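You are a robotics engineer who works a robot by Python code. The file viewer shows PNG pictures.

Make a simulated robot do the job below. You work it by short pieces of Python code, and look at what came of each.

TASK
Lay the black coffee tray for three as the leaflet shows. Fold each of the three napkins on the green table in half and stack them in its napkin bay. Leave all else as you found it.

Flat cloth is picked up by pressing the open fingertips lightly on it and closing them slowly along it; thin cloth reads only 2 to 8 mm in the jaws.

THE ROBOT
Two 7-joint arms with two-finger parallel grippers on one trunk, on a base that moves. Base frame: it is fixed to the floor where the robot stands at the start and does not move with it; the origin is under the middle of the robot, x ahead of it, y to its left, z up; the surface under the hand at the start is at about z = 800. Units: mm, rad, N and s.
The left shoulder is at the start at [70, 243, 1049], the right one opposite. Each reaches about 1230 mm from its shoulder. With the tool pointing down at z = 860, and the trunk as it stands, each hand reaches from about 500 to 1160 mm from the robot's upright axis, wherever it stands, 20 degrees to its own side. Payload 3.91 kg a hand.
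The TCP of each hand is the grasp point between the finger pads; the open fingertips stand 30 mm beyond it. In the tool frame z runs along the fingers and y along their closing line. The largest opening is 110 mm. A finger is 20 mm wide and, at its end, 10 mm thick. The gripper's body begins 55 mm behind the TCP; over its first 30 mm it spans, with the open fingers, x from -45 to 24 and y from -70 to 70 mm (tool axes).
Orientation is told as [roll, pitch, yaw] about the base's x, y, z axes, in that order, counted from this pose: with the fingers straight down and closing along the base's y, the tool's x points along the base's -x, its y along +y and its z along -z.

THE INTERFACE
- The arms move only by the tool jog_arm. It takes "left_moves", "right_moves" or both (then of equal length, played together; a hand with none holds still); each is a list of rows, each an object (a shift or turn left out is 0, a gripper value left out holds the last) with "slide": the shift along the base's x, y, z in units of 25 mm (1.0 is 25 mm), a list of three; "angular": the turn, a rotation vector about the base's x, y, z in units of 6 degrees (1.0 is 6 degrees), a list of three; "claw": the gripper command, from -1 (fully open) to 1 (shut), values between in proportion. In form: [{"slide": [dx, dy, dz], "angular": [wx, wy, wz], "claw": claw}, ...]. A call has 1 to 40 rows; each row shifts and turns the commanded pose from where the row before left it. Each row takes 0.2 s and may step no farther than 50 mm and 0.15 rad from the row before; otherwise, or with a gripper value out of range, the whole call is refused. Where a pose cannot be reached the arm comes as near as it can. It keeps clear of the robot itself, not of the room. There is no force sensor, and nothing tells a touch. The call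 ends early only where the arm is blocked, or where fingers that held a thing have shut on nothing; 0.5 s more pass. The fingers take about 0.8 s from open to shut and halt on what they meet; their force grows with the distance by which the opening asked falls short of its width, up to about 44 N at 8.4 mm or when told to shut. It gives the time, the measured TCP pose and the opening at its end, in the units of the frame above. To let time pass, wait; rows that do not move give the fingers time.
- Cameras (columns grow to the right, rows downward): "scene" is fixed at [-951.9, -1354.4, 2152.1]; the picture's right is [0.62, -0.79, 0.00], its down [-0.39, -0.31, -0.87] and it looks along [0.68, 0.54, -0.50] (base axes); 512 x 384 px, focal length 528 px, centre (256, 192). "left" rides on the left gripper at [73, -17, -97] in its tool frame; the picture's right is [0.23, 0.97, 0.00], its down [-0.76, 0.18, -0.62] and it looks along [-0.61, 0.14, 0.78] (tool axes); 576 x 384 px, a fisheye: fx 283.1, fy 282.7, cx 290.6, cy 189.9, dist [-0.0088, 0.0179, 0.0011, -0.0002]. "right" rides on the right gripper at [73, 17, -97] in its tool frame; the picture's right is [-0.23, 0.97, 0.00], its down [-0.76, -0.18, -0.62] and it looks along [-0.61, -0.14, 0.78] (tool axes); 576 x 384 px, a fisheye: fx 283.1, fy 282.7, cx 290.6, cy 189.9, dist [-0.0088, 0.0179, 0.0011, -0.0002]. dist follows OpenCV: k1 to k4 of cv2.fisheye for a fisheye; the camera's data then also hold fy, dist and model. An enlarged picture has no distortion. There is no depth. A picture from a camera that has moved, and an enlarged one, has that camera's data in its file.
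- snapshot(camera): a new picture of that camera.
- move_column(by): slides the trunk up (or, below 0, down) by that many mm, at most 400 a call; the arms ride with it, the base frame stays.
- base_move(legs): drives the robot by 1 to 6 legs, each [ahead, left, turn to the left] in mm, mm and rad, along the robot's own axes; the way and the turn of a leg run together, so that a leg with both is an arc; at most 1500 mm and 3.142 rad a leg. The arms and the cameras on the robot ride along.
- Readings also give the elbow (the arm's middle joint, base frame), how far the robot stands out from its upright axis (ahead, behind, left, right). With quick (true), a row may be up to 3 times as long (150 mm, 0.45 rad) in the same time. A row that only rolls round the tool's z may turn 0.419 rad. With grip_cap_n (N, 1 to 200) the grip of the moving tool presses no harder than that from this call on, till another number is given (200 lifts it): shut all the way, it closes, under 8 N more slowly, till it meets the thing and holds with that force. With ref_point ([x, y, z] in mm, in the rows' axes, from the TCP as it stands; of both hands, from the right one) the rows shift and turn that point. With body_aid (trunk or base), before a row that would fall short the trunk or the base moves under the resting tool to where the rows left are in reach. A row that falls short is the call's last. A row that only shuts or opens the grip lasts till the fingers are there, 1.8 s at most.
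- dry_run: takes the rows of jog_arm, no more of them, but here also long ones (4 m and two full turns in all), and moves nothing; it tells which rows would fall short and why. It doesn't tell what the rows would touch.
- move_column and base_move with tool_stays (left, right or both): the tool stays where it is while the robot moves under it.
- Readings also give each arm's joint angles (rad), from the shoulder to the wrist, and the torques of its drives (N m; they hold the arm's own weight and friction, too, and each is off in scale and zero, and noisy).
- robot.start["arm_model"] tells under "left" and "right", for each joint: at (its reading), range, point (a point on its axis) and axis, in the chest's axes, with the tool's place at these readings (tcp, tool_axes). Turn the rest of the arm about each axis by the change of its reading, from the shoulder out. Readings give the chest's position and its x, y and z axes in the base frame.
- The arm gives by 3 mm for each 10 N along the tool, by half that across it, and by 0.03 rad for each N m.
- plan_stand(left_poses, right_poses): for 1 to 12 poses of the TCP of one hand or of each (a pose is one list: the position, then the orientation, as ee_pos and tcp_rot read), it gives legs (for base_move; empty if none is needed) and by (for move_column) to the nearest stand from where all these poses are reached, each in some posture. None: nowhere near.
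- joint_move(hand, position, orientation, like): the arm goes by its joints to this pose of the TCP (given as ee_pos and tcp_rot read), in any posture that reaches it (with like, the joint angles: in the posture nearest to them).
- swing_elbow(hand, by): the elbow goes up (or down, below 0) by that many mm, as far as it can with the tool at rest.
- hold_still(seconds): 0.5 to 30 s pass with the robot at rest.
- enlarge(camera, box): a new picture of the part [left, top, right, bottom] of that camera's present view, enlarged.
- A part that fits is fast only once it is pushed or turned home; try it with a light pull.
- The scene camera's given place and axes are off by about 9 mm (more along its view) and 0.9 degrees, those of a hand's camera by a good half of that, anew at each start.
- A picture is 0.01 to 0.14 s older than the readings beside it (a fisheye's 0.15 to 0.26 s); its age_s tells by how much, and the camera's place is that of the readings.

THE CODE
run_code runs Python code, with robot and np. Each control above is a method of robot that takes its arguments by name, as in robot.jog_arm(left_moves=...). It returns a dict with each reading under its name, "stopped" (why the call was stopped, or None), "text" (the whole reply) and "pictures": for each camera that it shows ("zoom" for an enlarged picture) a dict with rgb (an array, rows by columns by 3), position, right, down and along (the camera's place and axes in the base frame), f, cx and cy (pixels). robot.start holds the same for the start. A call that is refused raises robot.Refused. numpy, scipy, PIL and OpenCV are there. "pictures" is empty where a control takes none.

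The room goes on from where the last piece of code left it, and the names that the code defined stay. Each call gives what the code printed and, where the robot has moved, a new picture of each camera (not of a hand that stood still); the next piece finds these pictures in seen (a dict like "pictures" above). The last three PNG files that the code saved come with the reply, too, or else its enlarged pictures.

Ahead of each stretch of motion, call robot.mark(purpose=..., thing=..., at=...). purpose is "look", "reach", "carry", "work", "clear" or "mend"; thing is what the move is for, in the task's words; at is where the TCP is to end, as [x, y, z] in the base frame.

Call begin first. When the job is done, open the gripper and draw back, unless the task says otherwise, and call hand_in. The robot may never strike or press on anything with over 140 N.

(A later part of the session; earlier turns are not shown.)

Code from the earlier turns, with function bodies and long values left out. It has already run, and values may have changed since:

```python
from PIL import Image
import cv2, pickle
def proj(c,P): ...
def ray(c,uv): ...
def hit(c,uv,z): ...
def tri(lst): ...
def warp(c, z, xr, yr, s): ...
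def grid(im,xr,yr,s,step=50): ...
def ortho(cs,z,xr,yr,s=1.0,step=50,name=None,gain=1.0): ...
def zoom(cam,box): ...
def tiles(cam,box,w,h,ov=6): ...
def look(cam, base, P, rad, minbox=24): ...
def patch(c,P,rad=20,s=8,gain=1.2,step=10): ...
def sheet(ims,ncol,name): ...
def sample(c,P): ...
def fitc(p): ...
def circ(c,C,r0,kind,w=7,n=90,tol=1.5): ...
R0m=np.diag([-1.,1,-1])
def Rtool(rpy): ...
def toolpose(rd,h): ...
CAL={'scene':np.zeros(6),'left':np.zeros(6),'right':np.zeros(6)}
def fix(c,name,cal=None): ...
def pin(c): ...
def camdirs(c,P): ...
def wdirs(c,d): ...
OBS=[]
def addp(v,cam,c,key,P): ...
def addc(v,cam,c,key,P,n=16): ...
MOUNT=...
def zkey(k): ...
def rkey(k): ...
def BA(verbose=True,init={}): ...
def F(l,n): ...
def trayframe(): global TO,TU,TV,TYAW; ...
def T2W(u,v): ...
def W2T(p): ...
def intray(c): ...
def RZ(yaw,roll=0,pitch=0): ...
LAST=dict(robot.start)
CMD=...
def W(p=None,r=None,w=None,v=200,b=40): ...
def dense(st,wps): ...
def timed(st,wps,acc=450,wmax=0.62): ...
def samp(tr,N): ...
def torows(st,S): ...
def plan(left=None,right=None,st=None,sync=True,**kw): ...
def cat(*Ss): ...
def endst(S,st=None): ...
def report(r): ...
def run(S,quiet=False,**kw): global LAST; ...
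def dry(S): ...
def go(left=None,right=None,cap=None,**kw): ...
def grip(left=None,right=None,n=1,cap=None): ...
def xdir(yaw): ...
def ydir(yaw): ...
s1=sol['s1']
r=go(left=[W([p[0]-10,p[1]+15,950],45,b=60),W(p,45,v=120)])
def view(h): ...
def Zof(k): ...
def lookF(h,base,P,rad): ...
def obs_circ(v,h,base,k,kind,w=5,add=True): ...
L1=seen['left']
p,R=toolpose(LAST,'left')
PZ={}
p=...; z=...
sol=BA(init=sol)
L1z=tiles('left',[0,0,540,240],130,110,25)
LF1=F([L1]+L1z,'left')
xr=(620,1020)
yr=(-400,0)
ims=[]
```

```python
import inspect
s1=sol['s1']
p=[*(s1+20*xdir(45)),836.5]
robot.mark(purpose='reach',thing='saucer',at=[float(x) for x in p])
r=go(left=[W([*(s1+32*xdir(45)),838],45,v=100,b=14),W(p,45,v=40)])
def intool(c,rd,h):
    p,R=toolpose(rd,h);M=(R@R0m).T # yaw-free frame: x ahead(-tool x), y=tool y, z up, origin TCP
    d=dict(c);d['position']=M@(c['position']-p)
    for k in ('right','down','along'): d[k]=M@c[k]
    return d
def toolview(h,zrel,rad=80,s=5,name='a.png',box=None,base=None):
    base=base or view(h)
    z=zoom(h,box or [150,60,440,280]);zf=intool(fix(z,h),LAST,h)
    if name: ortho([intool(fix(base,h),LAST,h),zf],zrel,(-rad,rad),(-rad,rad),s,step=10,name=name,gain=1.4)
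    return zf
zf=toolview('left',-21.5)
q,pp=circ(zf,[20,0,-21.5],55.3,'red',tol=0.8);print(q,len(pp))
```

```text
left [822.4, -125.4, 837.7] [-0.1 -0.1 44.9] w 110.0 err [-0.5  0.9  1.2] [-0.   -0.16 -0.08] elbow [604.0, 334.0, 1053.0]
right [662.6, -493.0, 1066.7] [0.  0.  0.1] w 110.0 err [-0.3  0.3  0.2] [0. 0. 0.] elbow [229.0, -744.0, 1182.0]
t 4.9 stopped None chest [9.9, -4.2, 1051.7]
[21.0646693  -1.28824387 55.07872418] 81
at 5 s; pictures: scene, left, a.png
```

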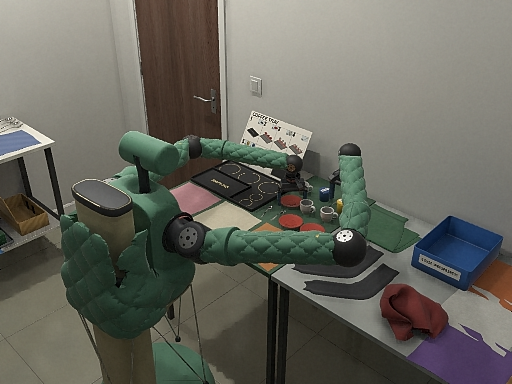

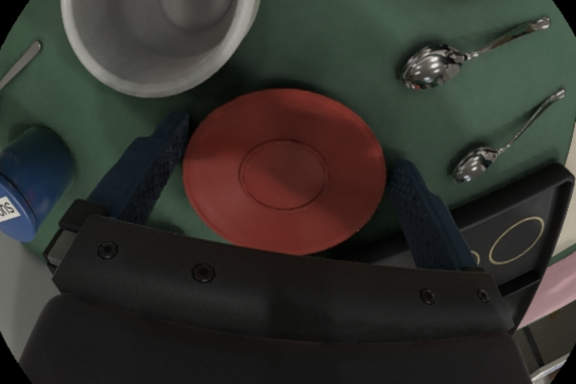

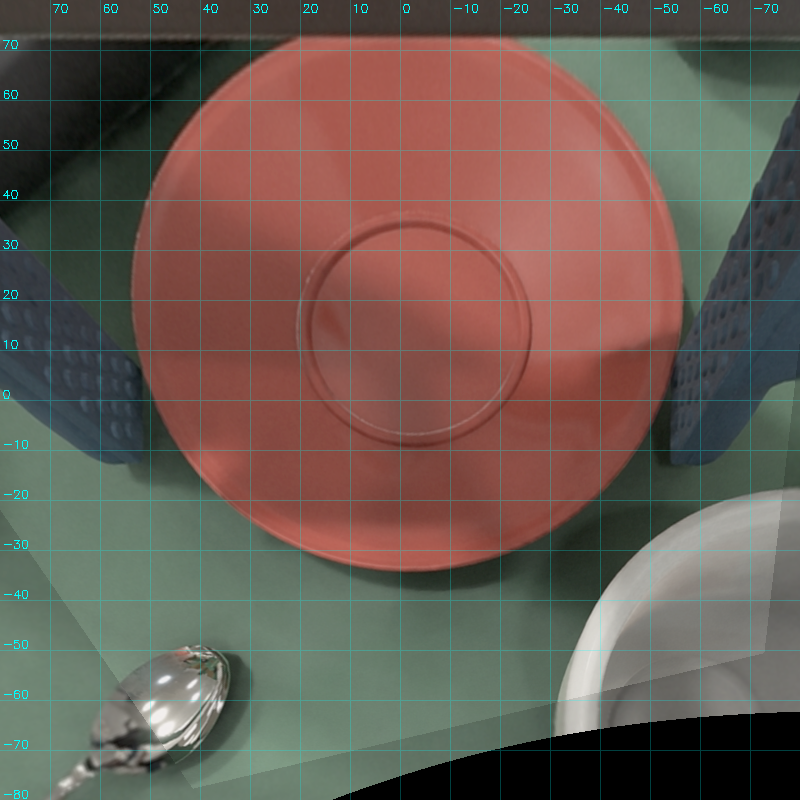

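```python
r=grip(left=95,cap=30)
zf=toolview('left',-21.5,name=None)
q,pp=circ(zf,[20,0,-21.5],55.3,'red',tol=0.8);print(q,len(pp))
if r['left_gripper_width']>101:
    p=CMD['left']['p']+[0,0,60]
    robot.mark(purpose='carry',thing='saucer',at=[float(x) for x in [*(sol['gA']+20*xdir(24)),843]])
    r=go(left=[W(p,v=90)])
    zf=toolview('left',-21.5)
    q,pp=circ(zf,[20,0,-21.5],55.3,'red',tol=0.8);print(q,len(pp))
    z=zoom('scene',[262,170,322,215]);Image.fromarray(z['rgb']).resize((1024,768),Image.LANCZOS).save('b.png')
```

```text
left [821.4, -125.4, 837.3] [ 0.1 -0.1 44.9] w 107.1 err [-1.5  0.9  0.8] [ 0.16 -0.   -0.08] elbow [604.0, 334.0, 1053.0]
right [662.9, -493.1, 1066.5] [0.  0.1 0.1] w 110.0 err [0.  0.2 0. ] [-0.    0.11 -0.  ] elbow [229.0, -744.0, 1182.0]
t 6.6 stopped None chest [10.1, -4.3, 1051.7]
[20.70597353 -0.16068834 55.50243225] 80
left [821.9, -125.4, 898.0] [ 0.1  0.  44.9] w 107.1 err [-1.   0.9  1.5] [ 0.08  0.08 -0.08] elbow [603.0, 334.0, 1084.0]
right [663.0, -493.2, 1066.3] [0.  0.1 0.1] w 110.0 err [ 0.1  0.1 -0.2] [-0.    0.11 -0.  ] elbow [229.0, -744.0, 1180.0]
t 8.1 stopped None chest [10.0, -4.4, 1047.9]
[20.55021344 -0.28765159 55.46602386] 80
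at 8 s; pictures: scene, left, a.png, b.png
```

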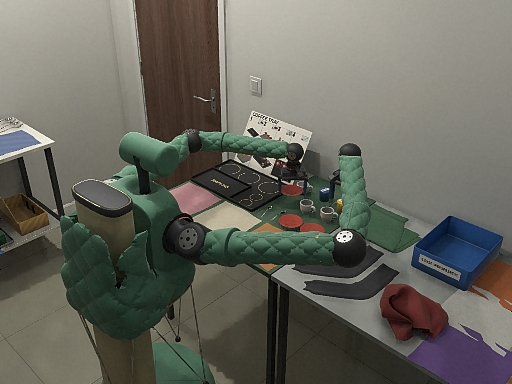

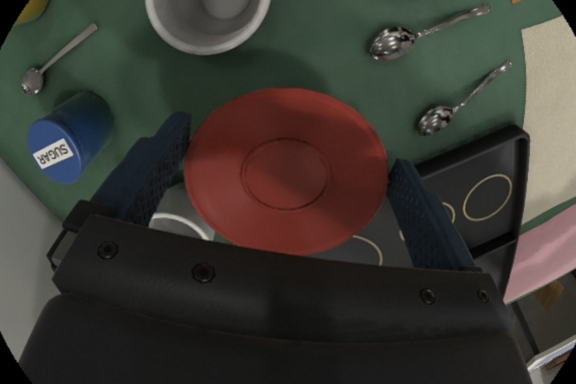

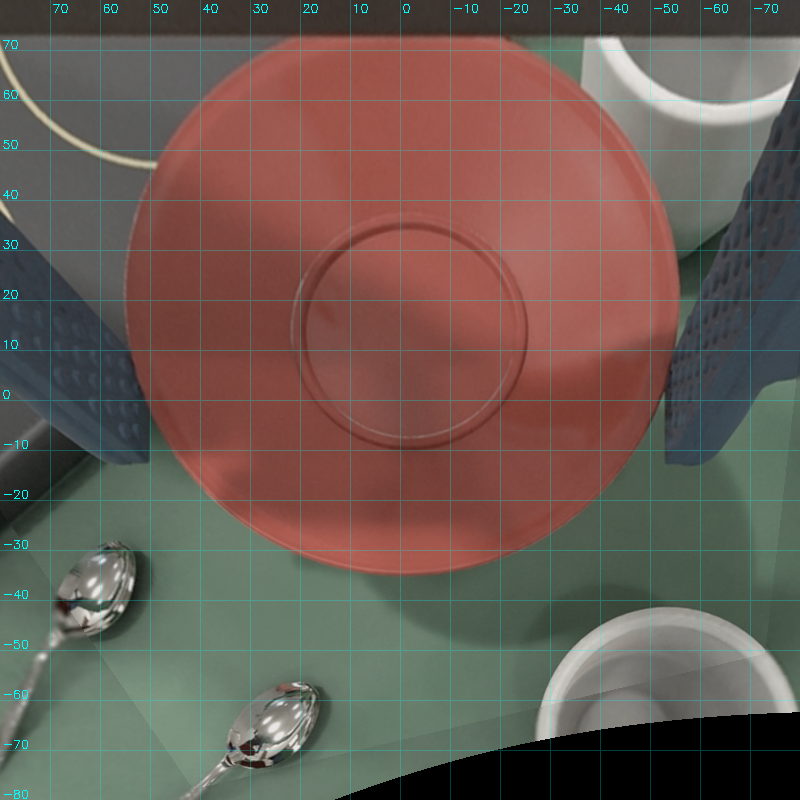

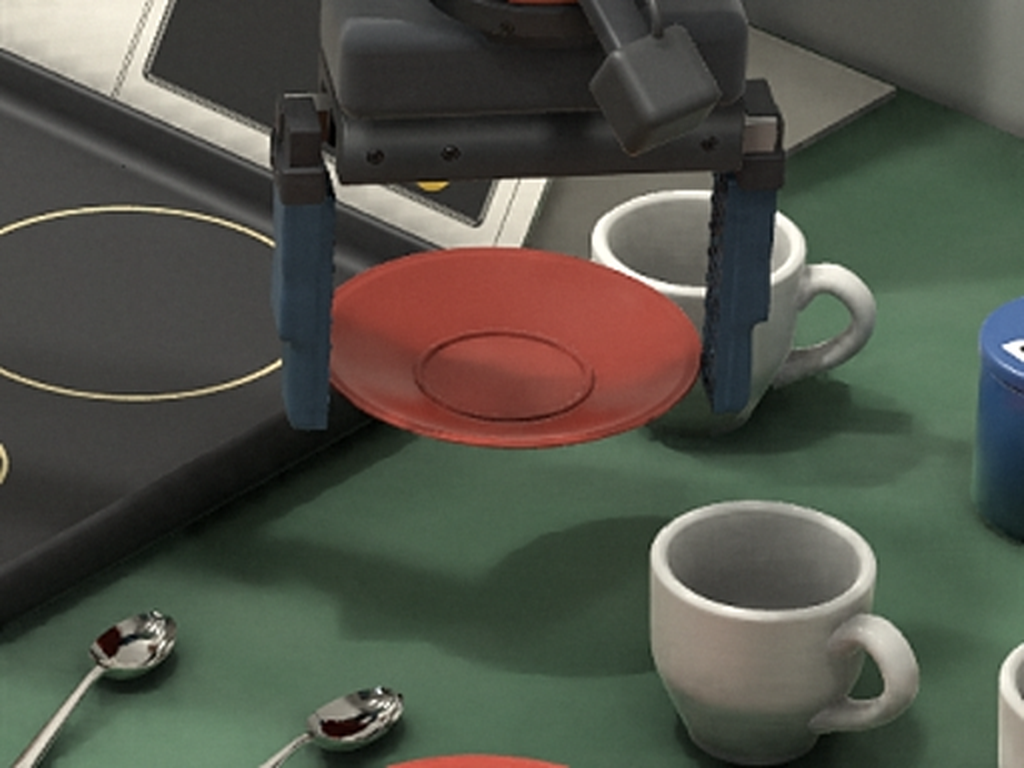

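```python
A=sol['gA'];yA=23
tA=A+20.6*xdir(yA)+[0.8,-0.8]
r=go(left=[W([830,-60,905],42,b=60),W([tA[0]-6,tA[1]-15,895],yA,b=50),W([*tA,866],yA,v=100)])
L2=view('left')
ims=[obs_circ('L2','left',L2,k,'gold') for k in ('gA','gB','gC','gD','gE')]
sheet([i for i in ims if i is not None],3,'a.png')
zf=toolview('left',-21.5,name=None,base=L2)
q,pp=circ(zf,[20,0,-21.5],55.3,'red',tol=0.8);print(q,len(pp))
z=zoom('scene',[205,150,265,195]);Image.fromarray(z['rgb']).resize((1024,768),Image.LANCZOS).save('b.png')
```

```text
left [882.2, 339.6, 867.8] [ 0.1 -0.2 23.2] w 107.1 err [-0.7  1.6  1.8] [ 0.17 -0.11  0.2 ] elbow [458.0, 621.0, 1062.0]
right [663.3, -493.2, 1066.3] [0.1 0.1 0.1] w 110.0 err [ 0.4  0.1 -0.2] [ 0.11  0.11 -0.  ] elbow [228.0, -745.0, 1178.0]
t 11.3 stopped None chest [9.7, -1.0, 1047.7]
L2 gA [900.9 348.7  54.9] 31 vs [901.1 346.8] 56.3
L2 gB [891.2 207.7  55. ] 59 vs [891.3 202.2] 56.3
gC none
Traceback (most recent call last):
  File "code14", line 9, in obs_circ
    z,zf=lookF(h,base,C,r0+8)
         ~~~~~^^^^^^^^^^^^^^^
  File "code14", line 6, in lookF
    z=look(h,fix(base,h),P,rad);return z,fix(z,h)
  File "code5", line 10, in look
    return zoom(cam,box)
  File "code3", line 70, in zoom
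    return robot.enlarge(camera=cam,box=[int(b) for b in box])['pictures']['zoom']
           ~~~~~~~~~~~~~^^^^^^^^^^^^^^^^^^^^^^^^^^^^^^^^^^^^^^
Refused: -154 is not a number from 0 to 384
at 11 s; pictures: scene, left, 144_zoom.png, 145_zoom.png, 146_zoom.png
```

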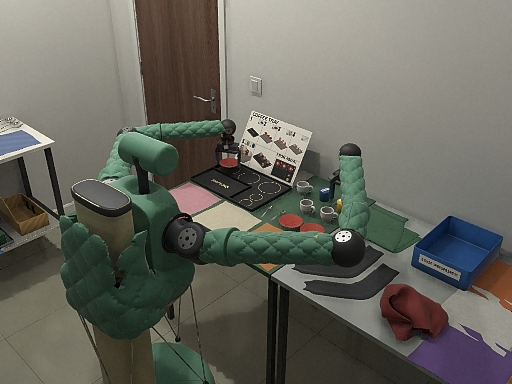

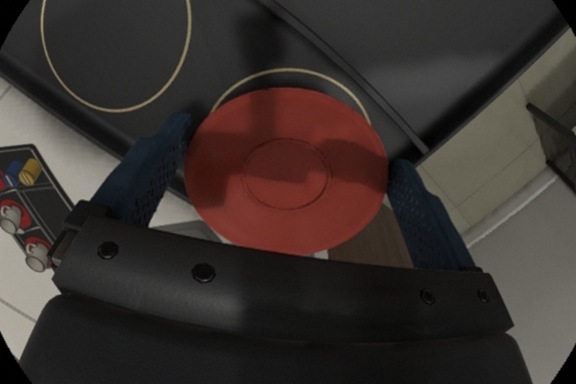

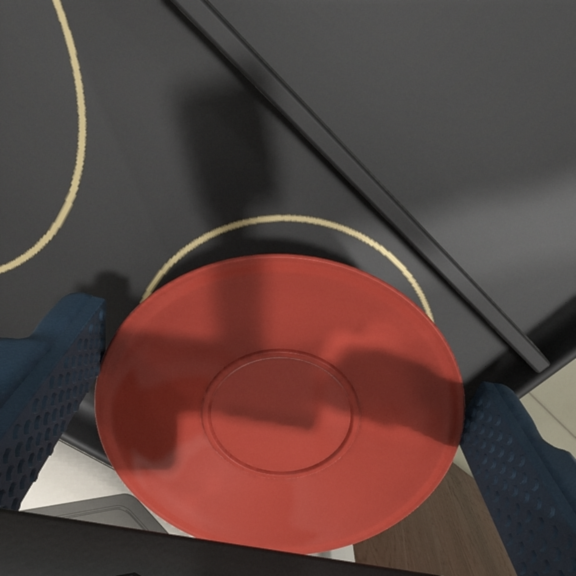

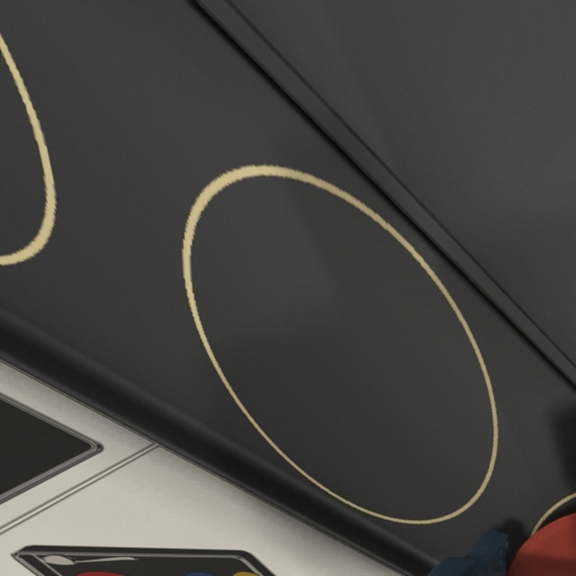

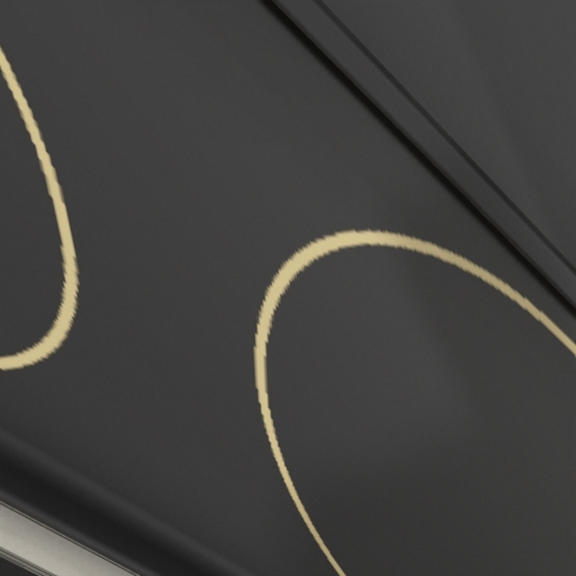

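```python
OBS[:]=[o for o in OBS if o[0]!='L2']
def obs_circ(v,h,base,k,kind,w=7,add=True):
    C=[*sol[k],Zof(k)];r0=float(sol[rkey(k)][0])
    try: z,zf=lookF(h,base,C,r0+8)
    except robot.Refused: return None
    q,p=circ(zf,C,r0,kind,w=w,tol=0.8)
    if q is not None: q,p=circ(zf,[q[0],q[1],C[2]],q[2],kind,w=4,tol=0.8)
    if q is None or len(p)<15: print(k,'none');return None
    print(v,k,q.round(1),len(p),'vs',np.round(sol[k],1),round(r0,1))
    if add: OBS.append((v,h,pin(z),'c',k,camdirs(zf,p[np.linspace(0,len(p)-1,min(16,len(p))).astype(int)])))
    im=np.ascontiguousarray(patch(zf,C,70,2,step=0))
    for t in p: cv2.circle(im,(int((C[1]+70-t[1])*2),int((C[0]+70-t[0])*2)),1,(0,255,0),-1)
    return im
ims=[obs_circ('L2','left',L2,k,'gold',w=10) for k in ('gA','gB','gC')]
sheet([i for i in ims if i is not None],3,'a.png')
p,R=toolpose(LAST,'left');print((L2['position']-p)@R,L2['along']@R,L2['right']@R)
sol2=BA(init=sol)
zf=toolview('left',-21.5,name=None,base=L2)
q,pp=circ(zf,[20,0,-21.5],55.3,'red',tol=0.8);print(q,len(pp))
z=zoom('scene',[205,150,265,195]);Image.fromarray(z['rgb']).resize((1024,768),Image.LANCZOS).save('b.png')
```

```text
L2 gA [901.1 348.8  55.1] 30 vs [901.1 346.8] 56.3
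L2 gB [891.2 207.5  55.1] 90 vs [891.3 202.2] 56.3
gC none
[ 73.3037679  -15.9062622  -98.55236392] [-0.60723608  0.13945867  0.78220571] [0.22435918 0.97454243 0.000376  ]
scene [  0.4   0.7 -16.6 -10.  -16.5 -17. ] +- [3.4 2.9 4.7 1.  1.3 1.1]
left [-3.9  0.7  3.1  8.5  3.8 -4.3] +- [0.4 1.2 2.  1.7 2.2 1.4]
right [ 2.5 -3.4  3.4 -4.1 -0.7 -1.6] +- [0.4 1.3 2.  2.3 1.9 1.6]
fing [-0.2  1.1 -1.6] +- [0.2 0.7 2.1]
ztab [801.7] +- [2.3]
ztray [806.8] +- [2.3]
zsau [815.7] +- [2.3]
pFL [666.3 421.1] +- [1.  1.4]
pFR [645.6 172. ] +- [0.9 1. ]
cFL [648.3 149.6] +- [0.9 1. ]
cFR [627.2 -99.9] +- [0.8 0.7]
oFL [ 629.8 -122.3] +- [0.8 0.7]
oNR [ 356.7 -348. ] +- [1.2 1.1]
vleft0 [ 0.8  0.2  0.7 -0.4  2.1  0.6] +- [0.7 0.5 0.6 1.3 2.1 1.2]
vright0 [-0.2  0.1  0.  -0.4 -0.4  0.1] +- [0.6 0.5 0.6 1.5 1.5 1.4]
oFR [ 608.7 -371.7] +- [1.  0.7]
gA [901.9 348.9] +- [1.1 1.1]
rG [56.5] +- [0.1]
gB [892.  203.9] +- [1. 1.]
gC [882.4  58.8] +- [1.  0.8]
gD [766.3  51.9] +- [0.9 0.8]
rg [30.4] +- [0.1]
gE [693.3  56.9] +- [0.9 0.8]
s1 [ 837.6 -111.6] +- [1.  0.7]
rs [55.5] +- [0.1]
s2 [ 695.1 -212.4] +- [0.9 0.6]
s3 [ 697.4 -329.9] +- [0.9 0.6]
vL1 [ 0.3 -0.3  0.2  0.6 -0.  -0.1] +- [0.6 0.5 0.6 1.4 1.4 1.2]
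vL2 [-0.4  0.2 -2.7  0.2 -0.4 -0.8] +- [0.7 0.5 1.1 1.5 1.5 1.6]
[] 25.180758204223945
[20.18988502 -0.20970224 55.44537216] 81
at 11 s; pictures: a.png, b.png
```

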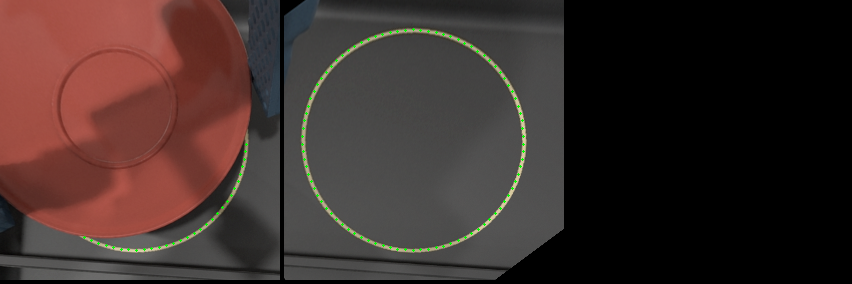

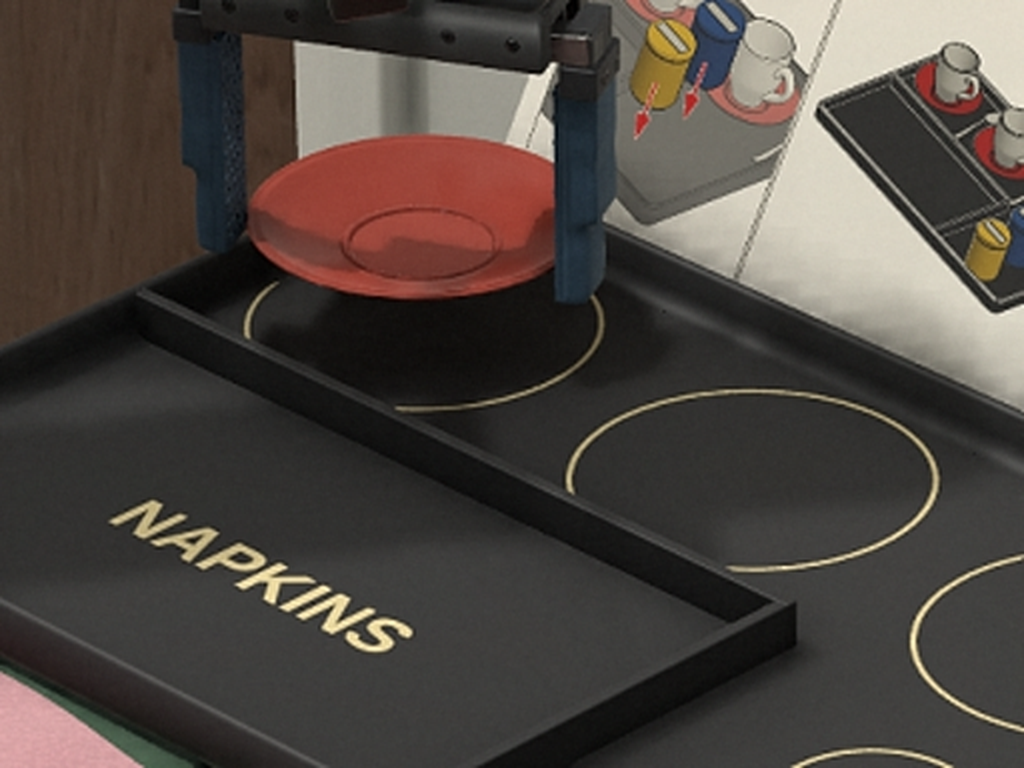

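```python
def rescale(cam,q,z,rtrue):
    c=cam['position'];k=rtrue/q[2]
    return c+(np.array([q[0],q[1],z])-c)*k
c=fix(L2,'left')
Bt=rescale(c,[891.2,207.5,55.1],808,56.4);At=rescale(c,[901.1,348.8,55.1],808,56.4);print(At,Bt)
def w_of(h,rel):
    p,R=toolpose(LAST,h);return p+(R@R0m)@np.array(rel,float)
sc=w_of('left',[20.2,-0.2,-22]);print(sc)
d=At[:2]-sc[:2]
p=CMD['left']['p']+[*d,0];p[2]=840.3
robot.mark(purpose='carry',thing='saucer',at=[float(x) for x in p])
r=go(left=[W([p[0],p[1],852],v=60,b=6),W(p,v=30)])
zf=toolview('left',-21.5,name=None)
q,pp=circ(zf,[20,0,-21.5],55.3,'red',tol=0.8);print(q,len(pp))
z=zoom('scene',[205,150,265,195]);Image.fromarray(z['rgb']).resize((1024,768),Image.LANCZOS).save('b.png')
```

```text
[902.89072652 350.09634349 804.31968839] [892.7571512  205.46258669 804.31968839]
[900.88791331 347.44176913 845.86034291]
left [883.6, 341.9, 843.1] [ 0.  -0.2 23.1] w 107.1 err [-1.3  1.3  2.8] [ 0.07 -0.16  0.09] elbow [458.0, 621.0, 1051.0]
right [662.6, -493.1, 1066.6] [0.1 0.  0.1] w 110.0 err [-0.3  0.2  0.1] [ 0.11  0.   -0.  ] elbow [228.0, -745.0, 1178.0]
t 12.5 stopped None chest [9.1, -1.2, 1047.8]
[20.42759411 -0.12210958 55.5398989 ] 81
at 12 s; pictures: scene, left, b.png
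```

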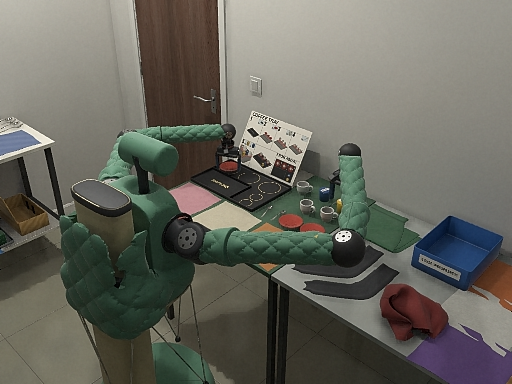

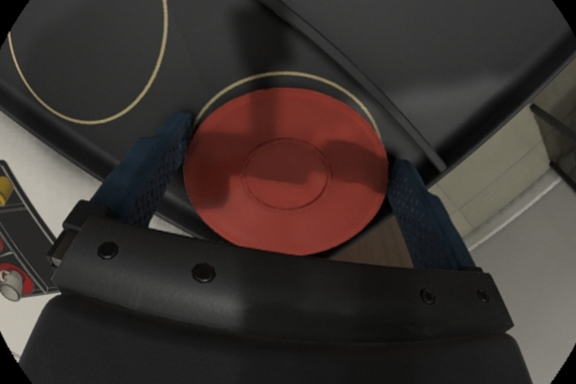

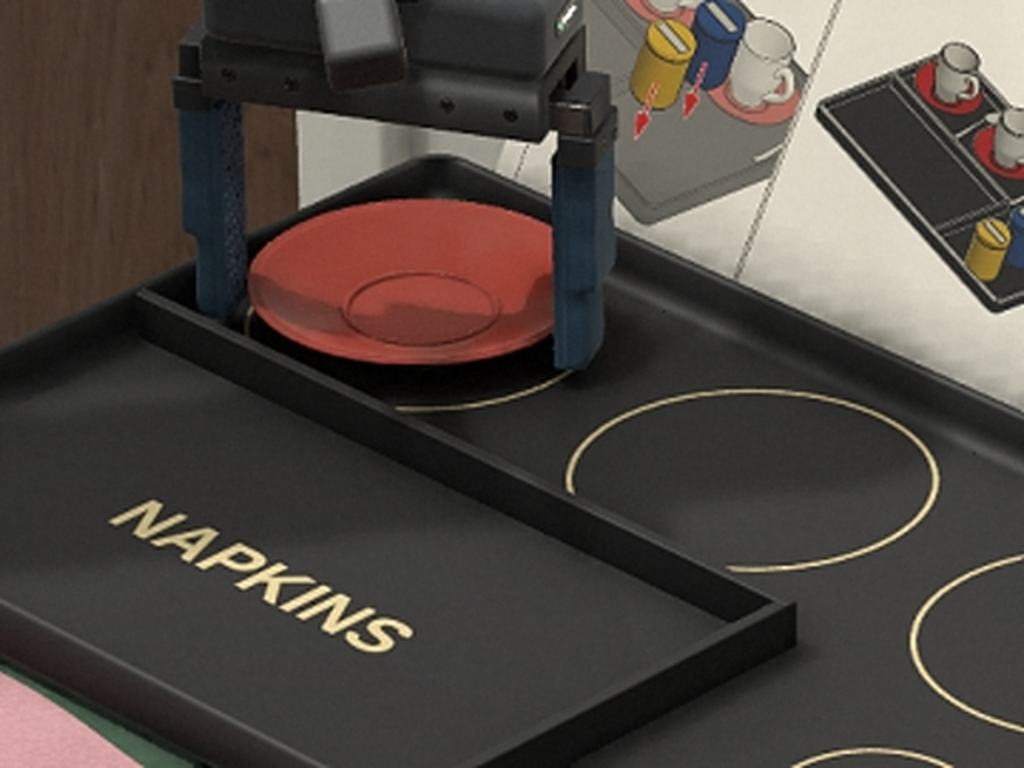

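```python
def ring_rel(h,ks,base=None,zg=804.5):
    base=base or view(h);out={}
    for k in ks:
        C=[*sol[k],zg];r0=56.4 if rkey(k)=='rG' else 30.35
        try: z,zf=lookF(h,base,C,r0+8)
        except robot.Refused: continue
        q,p=circ(zf,C,r0,'gold',w=9,tol=0.8)
        if q is None or len(p)<15: continue
        q,p=circ(zf,[q[0],q[1],zg],q[2],'gold',w=4,tol=0.6)
        P=rescale(zf,q,zg,r0);out[k]=P
        pt,R=toolpose(LAST,h);print(k,len(p),'world',P.round(1),'rel',((P-pt)@(R@R0m)).round(1))
    return out
o=ring_rel('left',['gA','gB'])
print(rescale(zf,q,-21.5,55.35))
print(LAST['left_joint torques'])
```

```text
gA 30 world [901.6 347.9 806.7] rel [ 18.8  -1.6 -36.5]
gB 90 world [891.5 203.1 807.3] rel [ -47.2 -130.8  -35.7]
[ 20.1179381   -0.18870705 -21.09720179]
[48.94, 1.85, 19.9, -1.02, -0.12, -0.11, 0.62]
at 12 s; pictures: 159_zoom.png, 160_zoom.png
```

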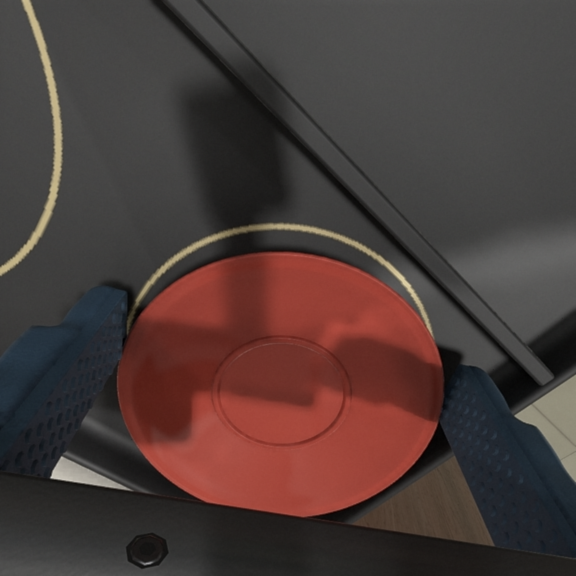

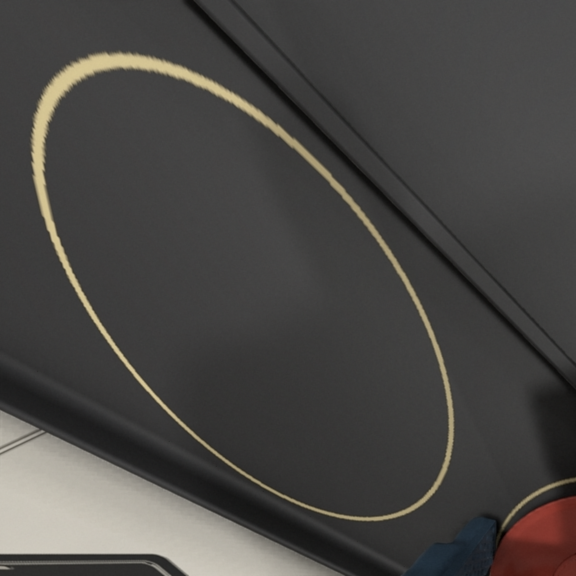

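```python
import time
def view(h):
    time.sleep(0.35)
    return robot.snapshot(camera=h)['pictures'][h]
OBS[:]=[o for o in OBS if o[0]!='L2']
L3=view('left')
for k in ('gA','gB'): obs_circ('L3','left',L3,k,'gold')
robot.mark(purpose='clear',thing='saucer',at=[850,420,985])
r=grip(left=110)
p=CMD['left']['p']
s2=sol['s2'];y2=-16
pr=[*(s2+29*xdir(y2)),900]
SL=plan(left=[W(p+[*(2*xdir(23)),45],v=90,b=20),W([850,420,985],45)])
SR=plan(right=[W([pr[0],pr[1]-25,960],y2,b=70),W(pr,y2,v=120)])
n0=4
S={'left':SL['left']+[SL['left'][-1]]*max(0,n0+len(SR['right'])-len(SL['left'])),'right':[CMD['right']]*n0+SR['right']}
S['right']+=[S['right'][-1]]*(len(S['left'])-len(S['right']))
r=run(S)
R1=view('right');L4=view('left')
ims=[obs_circ('R1','right',R1,k,'red') for k in ('s2','s3')]+[obs_circ('L4','left',L4,k,'gold') for k in ('gB','gC','gD','gE')]
sheet([i for i in ims if i is not None],3,'a.png')
```

```text
L3 gA [900.7 347.2  55.7] 30 vs [901.1 346.8] 56.3
L3 gB [891.2 203.6  56.1] 90 vs [891.3 202.2] 56.3
left [884.0, 341.8, 841.8] [ 0.1 -0.2 23.1] w 110.0 err [-0.9  1.2  1.5] [ 0.17 -0.11  0.09] elbow [458.0, 621.0, 1050.0]
right [662.8, -493.1, 1066.5] [0.  0.1 0.1] w 110.0 err [-0.1  0.2  0. ] [-0.    0.11 -0.  ] elbow [228.0, -744.0, 1178.0]
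t 13.2 stopped None chest [9.3, -1.2, 1047.7]
left [849.2, 420.7, 986.3] [ 0.  -0.2 44.9] w 110.0 err [-0.8  0.7  1.3] [ 0.16 -0.16 -0.08] elbow [408.0, 663.0, 1105.0]
right [665.3, -204.0, 902.2] [ -0.4  -0.1 -16.1] w 110.0 err [-1.7  0.7  2.2] [-0.42  0.   -0.1 ] elbow [413.0, -622.0, 1228.0]
t 17.5 stopped None chest [10.0, 0.8, 1048.4]
R1 s2 [ 694.3 -212.9   55.6] 90 vs [ 694.9 -212.6] 55.3
R1 s3 [ 696.3 -330.7   55.6] 75 vs [ 697.1 -329.8] 55.3
L4 gB [891.8 202.   56.4] 40 vs [891.3 202.2] 56.3
at 17 s; pictures: scene, right, left, a.png
```

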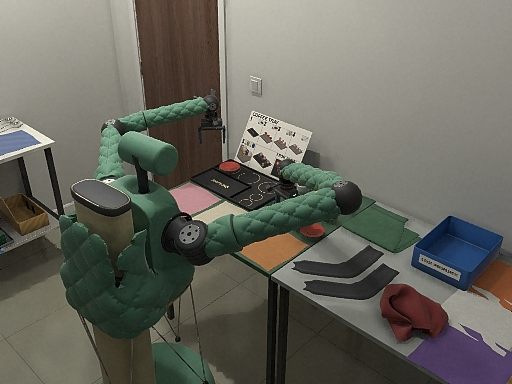

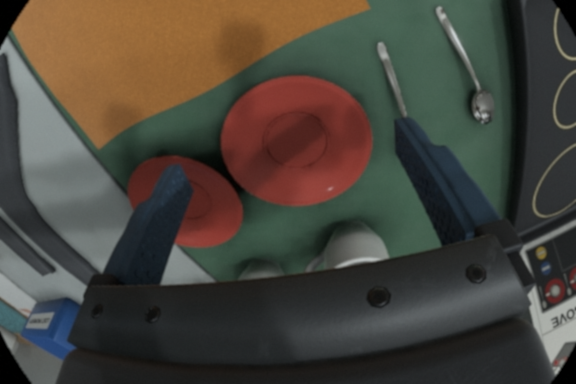

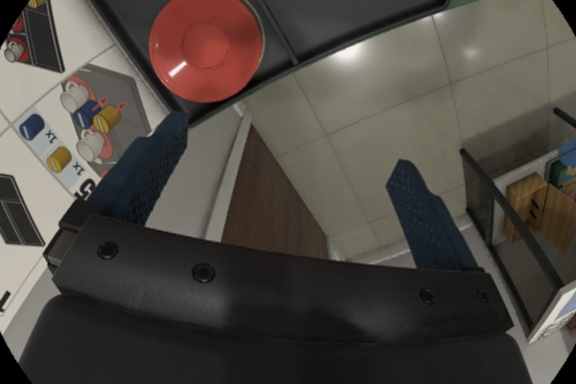

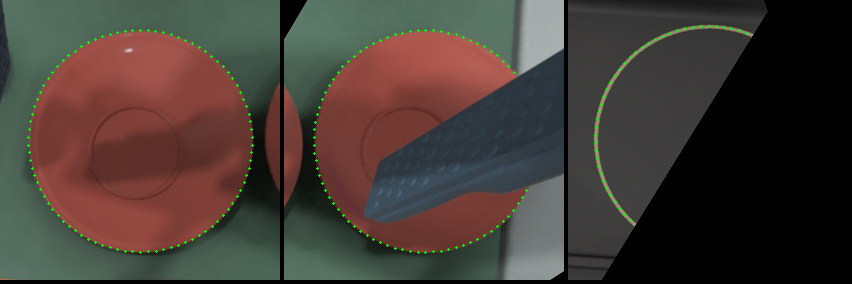

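```python
z=zoom('left',[0,50,140,210]);Image.fromarray(z['rgb'][::-1,::-1]).resize((900,900),Image.LANCZOS).save('b.png')
sol=BA(init=sol,verbose=False)
for c in CAL: CAL[c]=sol[c].copy()
trayframe()
print({k:np.round(v,1).tolist() for k,v in sol.items()})
def err(h): return np.array(LAST[h+'_ee_pos'])-CMD[h]['p']
def meas_circle(h,C,r0,kind,base=None,w=7):
    base=base or view(h);z,zf=lookF(h,base,C,r0+8)
    q,p=circ(zf,C,r0,kind,w=w,tol=0.8);q,p=circ(zf,[q[0],q[1],C[2]],q[2],kind,w=4,tol=0.7)
    P=rescale(zf,q,C[2],r0);pt,R=toolpose(LAST,h);rel=(P-pt)@(R@R0m)
    print(kind,len(p),'fit',q.round(1),'world',P.round(1),'rel',rel.round(1));return P,rel
P,rel=meas_circle('right',[*sol['s2'],816],55.4,'red',R1)
e=err('right')
p=np.array([*(P[:2]+19.5*xdir(y2)),837.5])-e
robot.mark(purpose='reach',thing='saucer',at=[float(x) for x in p])
r=go(right=[W(p+[*(10*xdir(y2)),1.5],y2,v=100,b=14),W(p,y2,v=40)])
P,rel=meas_circle('right',[*sol['s2'],816],55.4,'red')
zf=toolview('right',rel[2])
```

```text
{'scene': [-0.4, 0.8, -12.1, -9.8, -16.0, -16.6], 'left': [-4.1, 0.5, 3.0, 8.0, 4.7, -3.4], 'right': [2.4, -3.4, 3.8, -3.7, 0.1, -1.0], 'fing': [-0.2, 1.1, -1.5], 'ztab': [802.7], 'ztray': [807.9], 'zsau': [816.7], 'pFL': [666.5, 419.4], 'pFR': [645.6, 171.0], 'cFL': [648.3, 148.6], 'cFR': [627.1, -100.4], 'oFL': [629.7, -122.7], 'oNR': [357.1, -347.8], 'vleft0': [0.2, 0.3, 0.4, -0.1, 0.7, 0.2], 'vright0': [-0.1, 0.0, -0.1, -0.2, -0.6, 0.3], 'oFR': [608.5, -371.7], 'gA': [901.4, 347.3], 'rG': [56.3], 'gB': [891.5, 202.5], 'gC': [881.8, 57.8], 'gD': [766.0, 51.0], 'rg': [30.3], 'gE': [693.1, 56.0], 's1': [837.1, -112.1], 'rs': [55.4], 's2': [694.8, -212.6], 's3': [696.9, -329.9], 'vL1': [0.4, -0.4, -0.3, 0.7, 0.1, -0.3], 'vL3': [-0.3, 0.0, -0.6, 0.1, -0.3, -0.3], 'vR1': [0.3, 0.1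, 0.5, -0.2, 0.8, -0.0], 'vL4': [0.3, 0.0, 0.2, -0.3, 0.4, 0.3]}
red 90 fit [ 694.8 -213.1   55.8] world [ 694.1 -212.8  817.2] rel [ 30.    0.2 -85. ]
left [849.4, 421.1, 986.3] [ 0.  -0.1 44.9] w 110.0 err [-0.6  1.1  1.3] [ 0.08 -0.08 -0.08] elbow [407.0, 663.0, 1105.0]
right [675.9, -207.2, 837.3] [ -0.4   0.  -16.1] w 110.0 err [-1.2  0.9  2. ] [-0.39  0.11 -0.1 ] elbow [432.0, -617.0, 1200.0]
t 18.8 stopped None chest [10.2, 0.9, 1048.3]
red 90 fit [ 697.7 -213.1   55.2] world [ 697.9 -213.3  815.7] rel [ 22.8   0.4 -21.6]
at 19 s; pictures: scene, right, b.png, a.png
```

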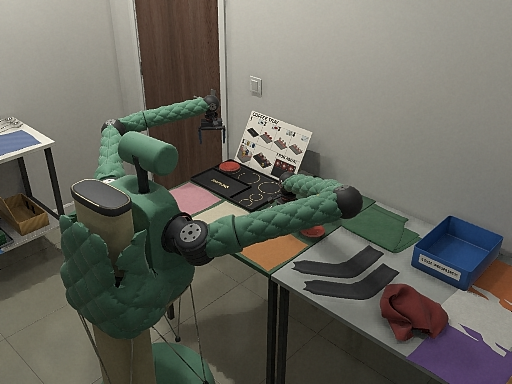

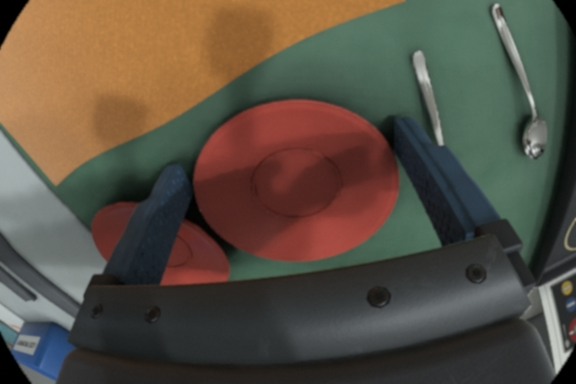

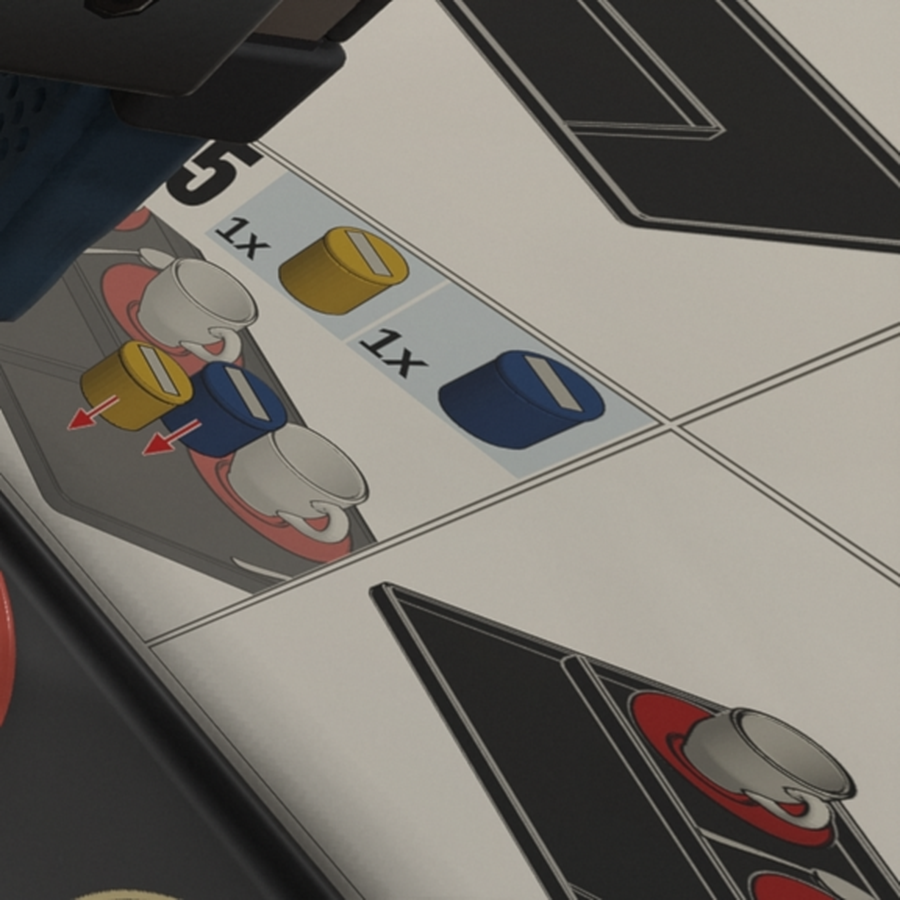

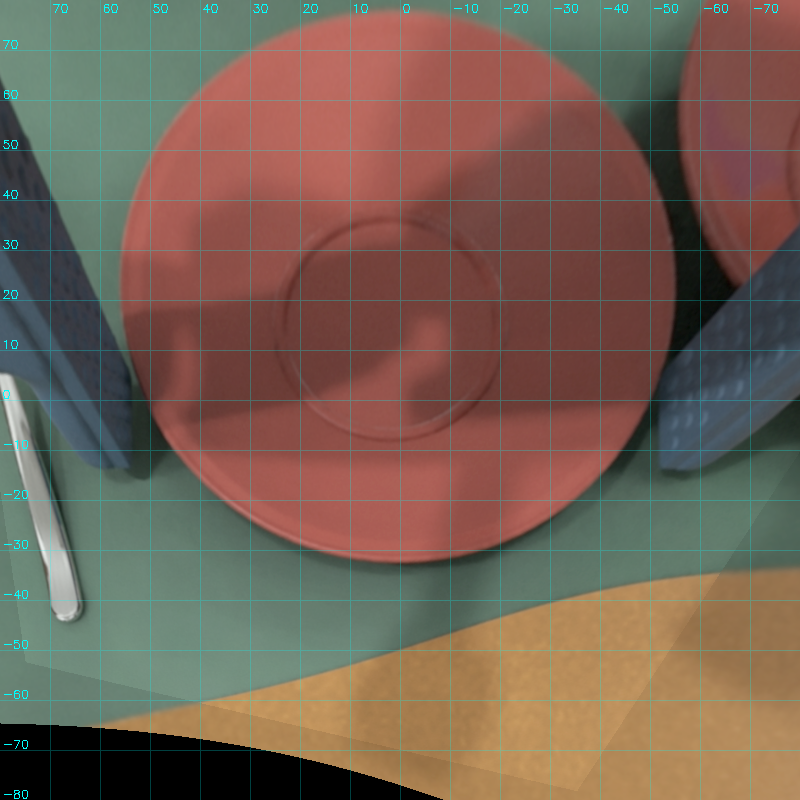

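```python
r=grip(right=94,cap=30)
P,rel=meas_circle('right',[*P[:2],816],55.4,'red')
assert r['right_gripper_width']>101
B=sol['gB'];yB=-12
tB=B+rel[0]*xdir(yB)-err('right')[:2]
robot.mark(purpose='carry',thing='saucer',at=[*map(float,tB),842.])
p=CMD['right']['p']
r=go(right=[W(p+[0,0,62],v=110,b=35),W([tB[0]-20,tB[1]-50,900],yB,b=60),W([*tB,862],yB,v=90)])
R2=view('right')
P,rel=meas_circle('right',w_of('right',rel),55.4,'red',R2)
o=ring_rel('right',['gB','gC','gD'],R2,807)
```

```text
left [849.4, 421.3, 986.3] [ 0.  -0.1 44.9] w 110.0 err [-0.6  1.3  1.3] [ 0.08 -0.08 -0.08] elbow [408.0, 663.0, 1105.0]
right [675.4, -207.4, 837.1] [  0.   -0.3 -16. ] w 107.2 err [-1.7  0.7  1.8] [-0.08 -0.28  0.01] elbow [430.0, -619.0, 1199.0]
t 19.8 stopped None chest [10.1, 1.0, 1048.3]
red 90 fit [ 694.8 -213.5   55.7] world [ 694.3 -213.2  816.7] rel [ 19.6  -0.4 -20.5]
left [849.3, 421.2, 986.5] [ 0.  -0.2 44.9] w 110.0 err [-0.7  1.2  1.5] [ 0.16 -0.16 -0.08] elbow [408.0, 662.0, 1107.0]
right [873.0, 206.9, 863.8] [ -0.2   0.4 -12.3] w 107.2 err [-1.   1.   1.8] [-0.14  0.44 -0.32] elbow [598.0, -209.0, 1168.0]
t 23.7 stopped None chest [11.8, 4.5, 1048.3]
red 73 fit [891.6 202.4  55.2] world [892.  202.3 842.7] rel [ 19.7  -0.4 -21. ]
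gB 34 world [891.  204.8 808.2] rel [ 18.4   2.  -55.5]
gC 66 world [881.4  59.6 807.3] rel [  40.  -141.9  -56.8]
gD 90 world [765.4  52.9 807.5] rel [ -71.9 -173.2  -57.5]
at 24 s; pictures: scene, right, 186_zoom.png, 187_zoom.png, 188_zoom.png
```

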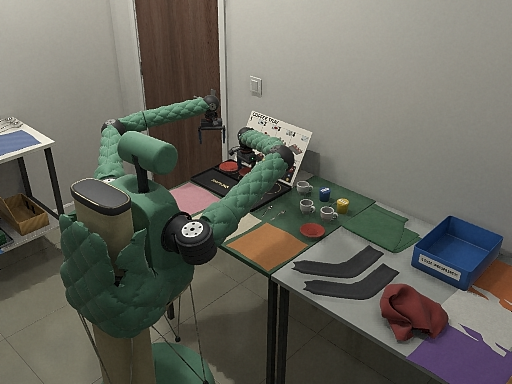

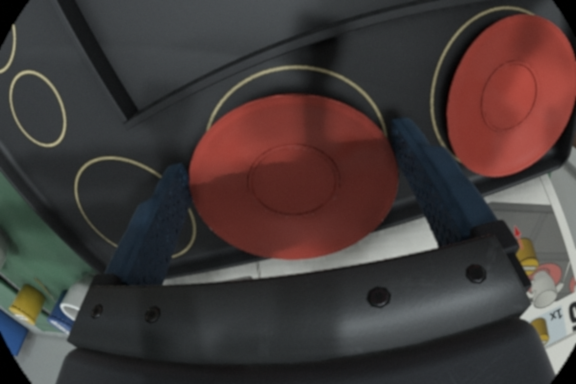

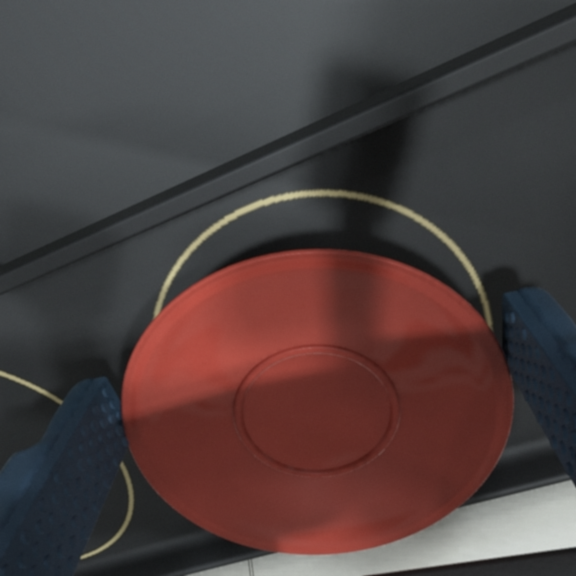

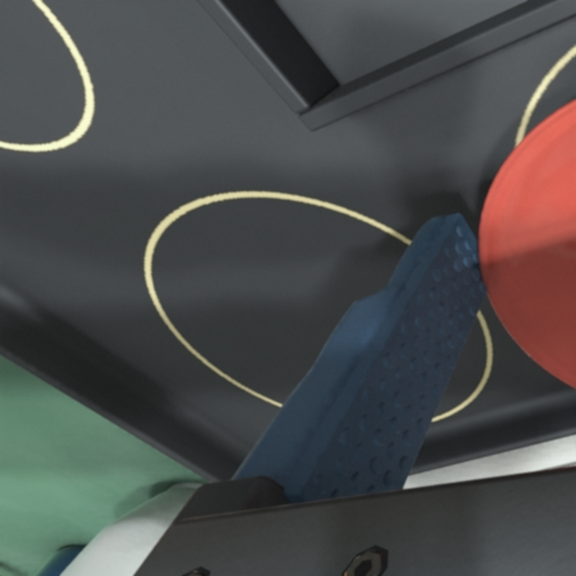

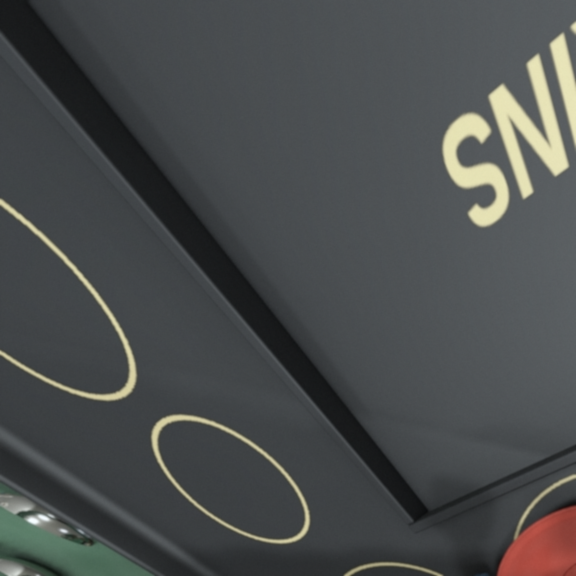

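```python
def still(S,n=1): return {h:l+[l[-1]]*n for h,l in S.items()}
def view(h): return robot.snapshot(camera=h)['pictures'][h]
def gos(left=None,right=None,n=1,cap=None,**kw):
    return run(still(plan(left,right,**kw),n),**({'grip_cap_n':cap} if cap else {}))
p=CMD['right']['p']+[-0.7,1.3,0];p[2]=840.6
robot.mark(purpose='carry',thing='saucer',at=[float(x) for x in p])
r=gos(right=[W([p[0],p[1],850],v=60,b=6),W(p,v=30)])
Rv=view('right')
P,rel=meas_circle('right',w_of('right',rel),55.4,'red',Rv)
o=ring_rel('right',['gB','gC','gD'],Rv,807)
gap=P[2]-np.mean([v[2] for v in o.values()]);print('rim above tray',gap)
if gap<16.8:
    s3=sol['s3'];y3=-40
    pr=[*(s3+29*xdir(y3)),900]
    robot.mark(purpose='clear',thing='saucer',at=[float(x) for x in p+[0,0,50]])
    r=grip(right=110)
    robot.mark(purpose='reach',thing='saucer',at=[float(x) for x in pr])
    r=gos(right=[W(p+[*(4*xdir(yB)),75],v=120,b=45),W([pr[0]+10,pr[1]+50,925],y3,b=50),W(pr,y3,v=120)])
    R3=view('right')
    P,rel=meas_circle('right',[*sol['s3'],816],55.4,'red',R3)
```

```text
left [849.3, 421.5, 986.3] [ 0.  -0.1 44.9] w 110.0 err [-0.7  1.5  1.3] [ 0.08 -0.08 -0.08] elbow [408.0, 662.0, 1107.0]
right [871.7, 207.9, 843.1] [ -0.1  -0.2 -11.9] w 107.2 err [-1.6  0.7  2.5] [-0.16 -0.2   0.08] elbow [600.0, -209.0, 1158.0]
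t 24.9 stopped None chest [11.5, 4.6, 1048.3]
red 90 fit [891.6 203.2  55.9] world [890.8 203.6 823.2] rel [ 19.5  -0.3 -20. ]
gB 29 world [890.1 203.7 808.3] rel [ 18.8  -0.3 -34.9]
gC 66 world [881.2  58.8 808.1] rel [  39.9 -143.8  -35.5]
gD 78 world [765.3  51.2 807.6] rel [ -71.9 -175.2  -35.5]
rim above tray 15.162926457485923
left [849.4, 421.4, 986.3] [ 0.  -0.1 44.9] w 110.0 err [-0.6  1.4  1.3] [ 0.08 -0.08 -0.08] elbow [408.0, 662.0, 1107.0]
right [872.0, 208.2, 842.3] [ -0.2   0.  -12. ] w 110.0 err [-1.3  1.   1.7] [-0.22  0.05  0.03] elbow [600.0, -208.0, 1157.0]
t 25.8 stopped None chest [11.7, 4.6, 1048.3]
left [849.4, 420.6, 986.6] [ 0.1 -0.2 44.9] w 110.0 err [-0.6  0.6  1.6] [ 0.24 -0.08 -0.08] elbow [408.0, 663.0, 1106.0]
right [673.2, -310.4, 901.4] [ -0.1   0.1 -40.2] w 110.0 err [-1.5  0.9  1.4] [-0.01  0.16 -0.22] elbow [347.0, -686.0, 1192.0]
t 30.8 stopped None chest [9.6, 0.2, 1048.9]
red 90 fit [ 697.5 -328.4   55.4] world [ 697.5 -328.4  815.9] rel [ 30.4   2.1 -85.4]
at 31 s; pictures: scene, right, 194_zoom.png, 195_zoom.png, 199_zoom.png
```

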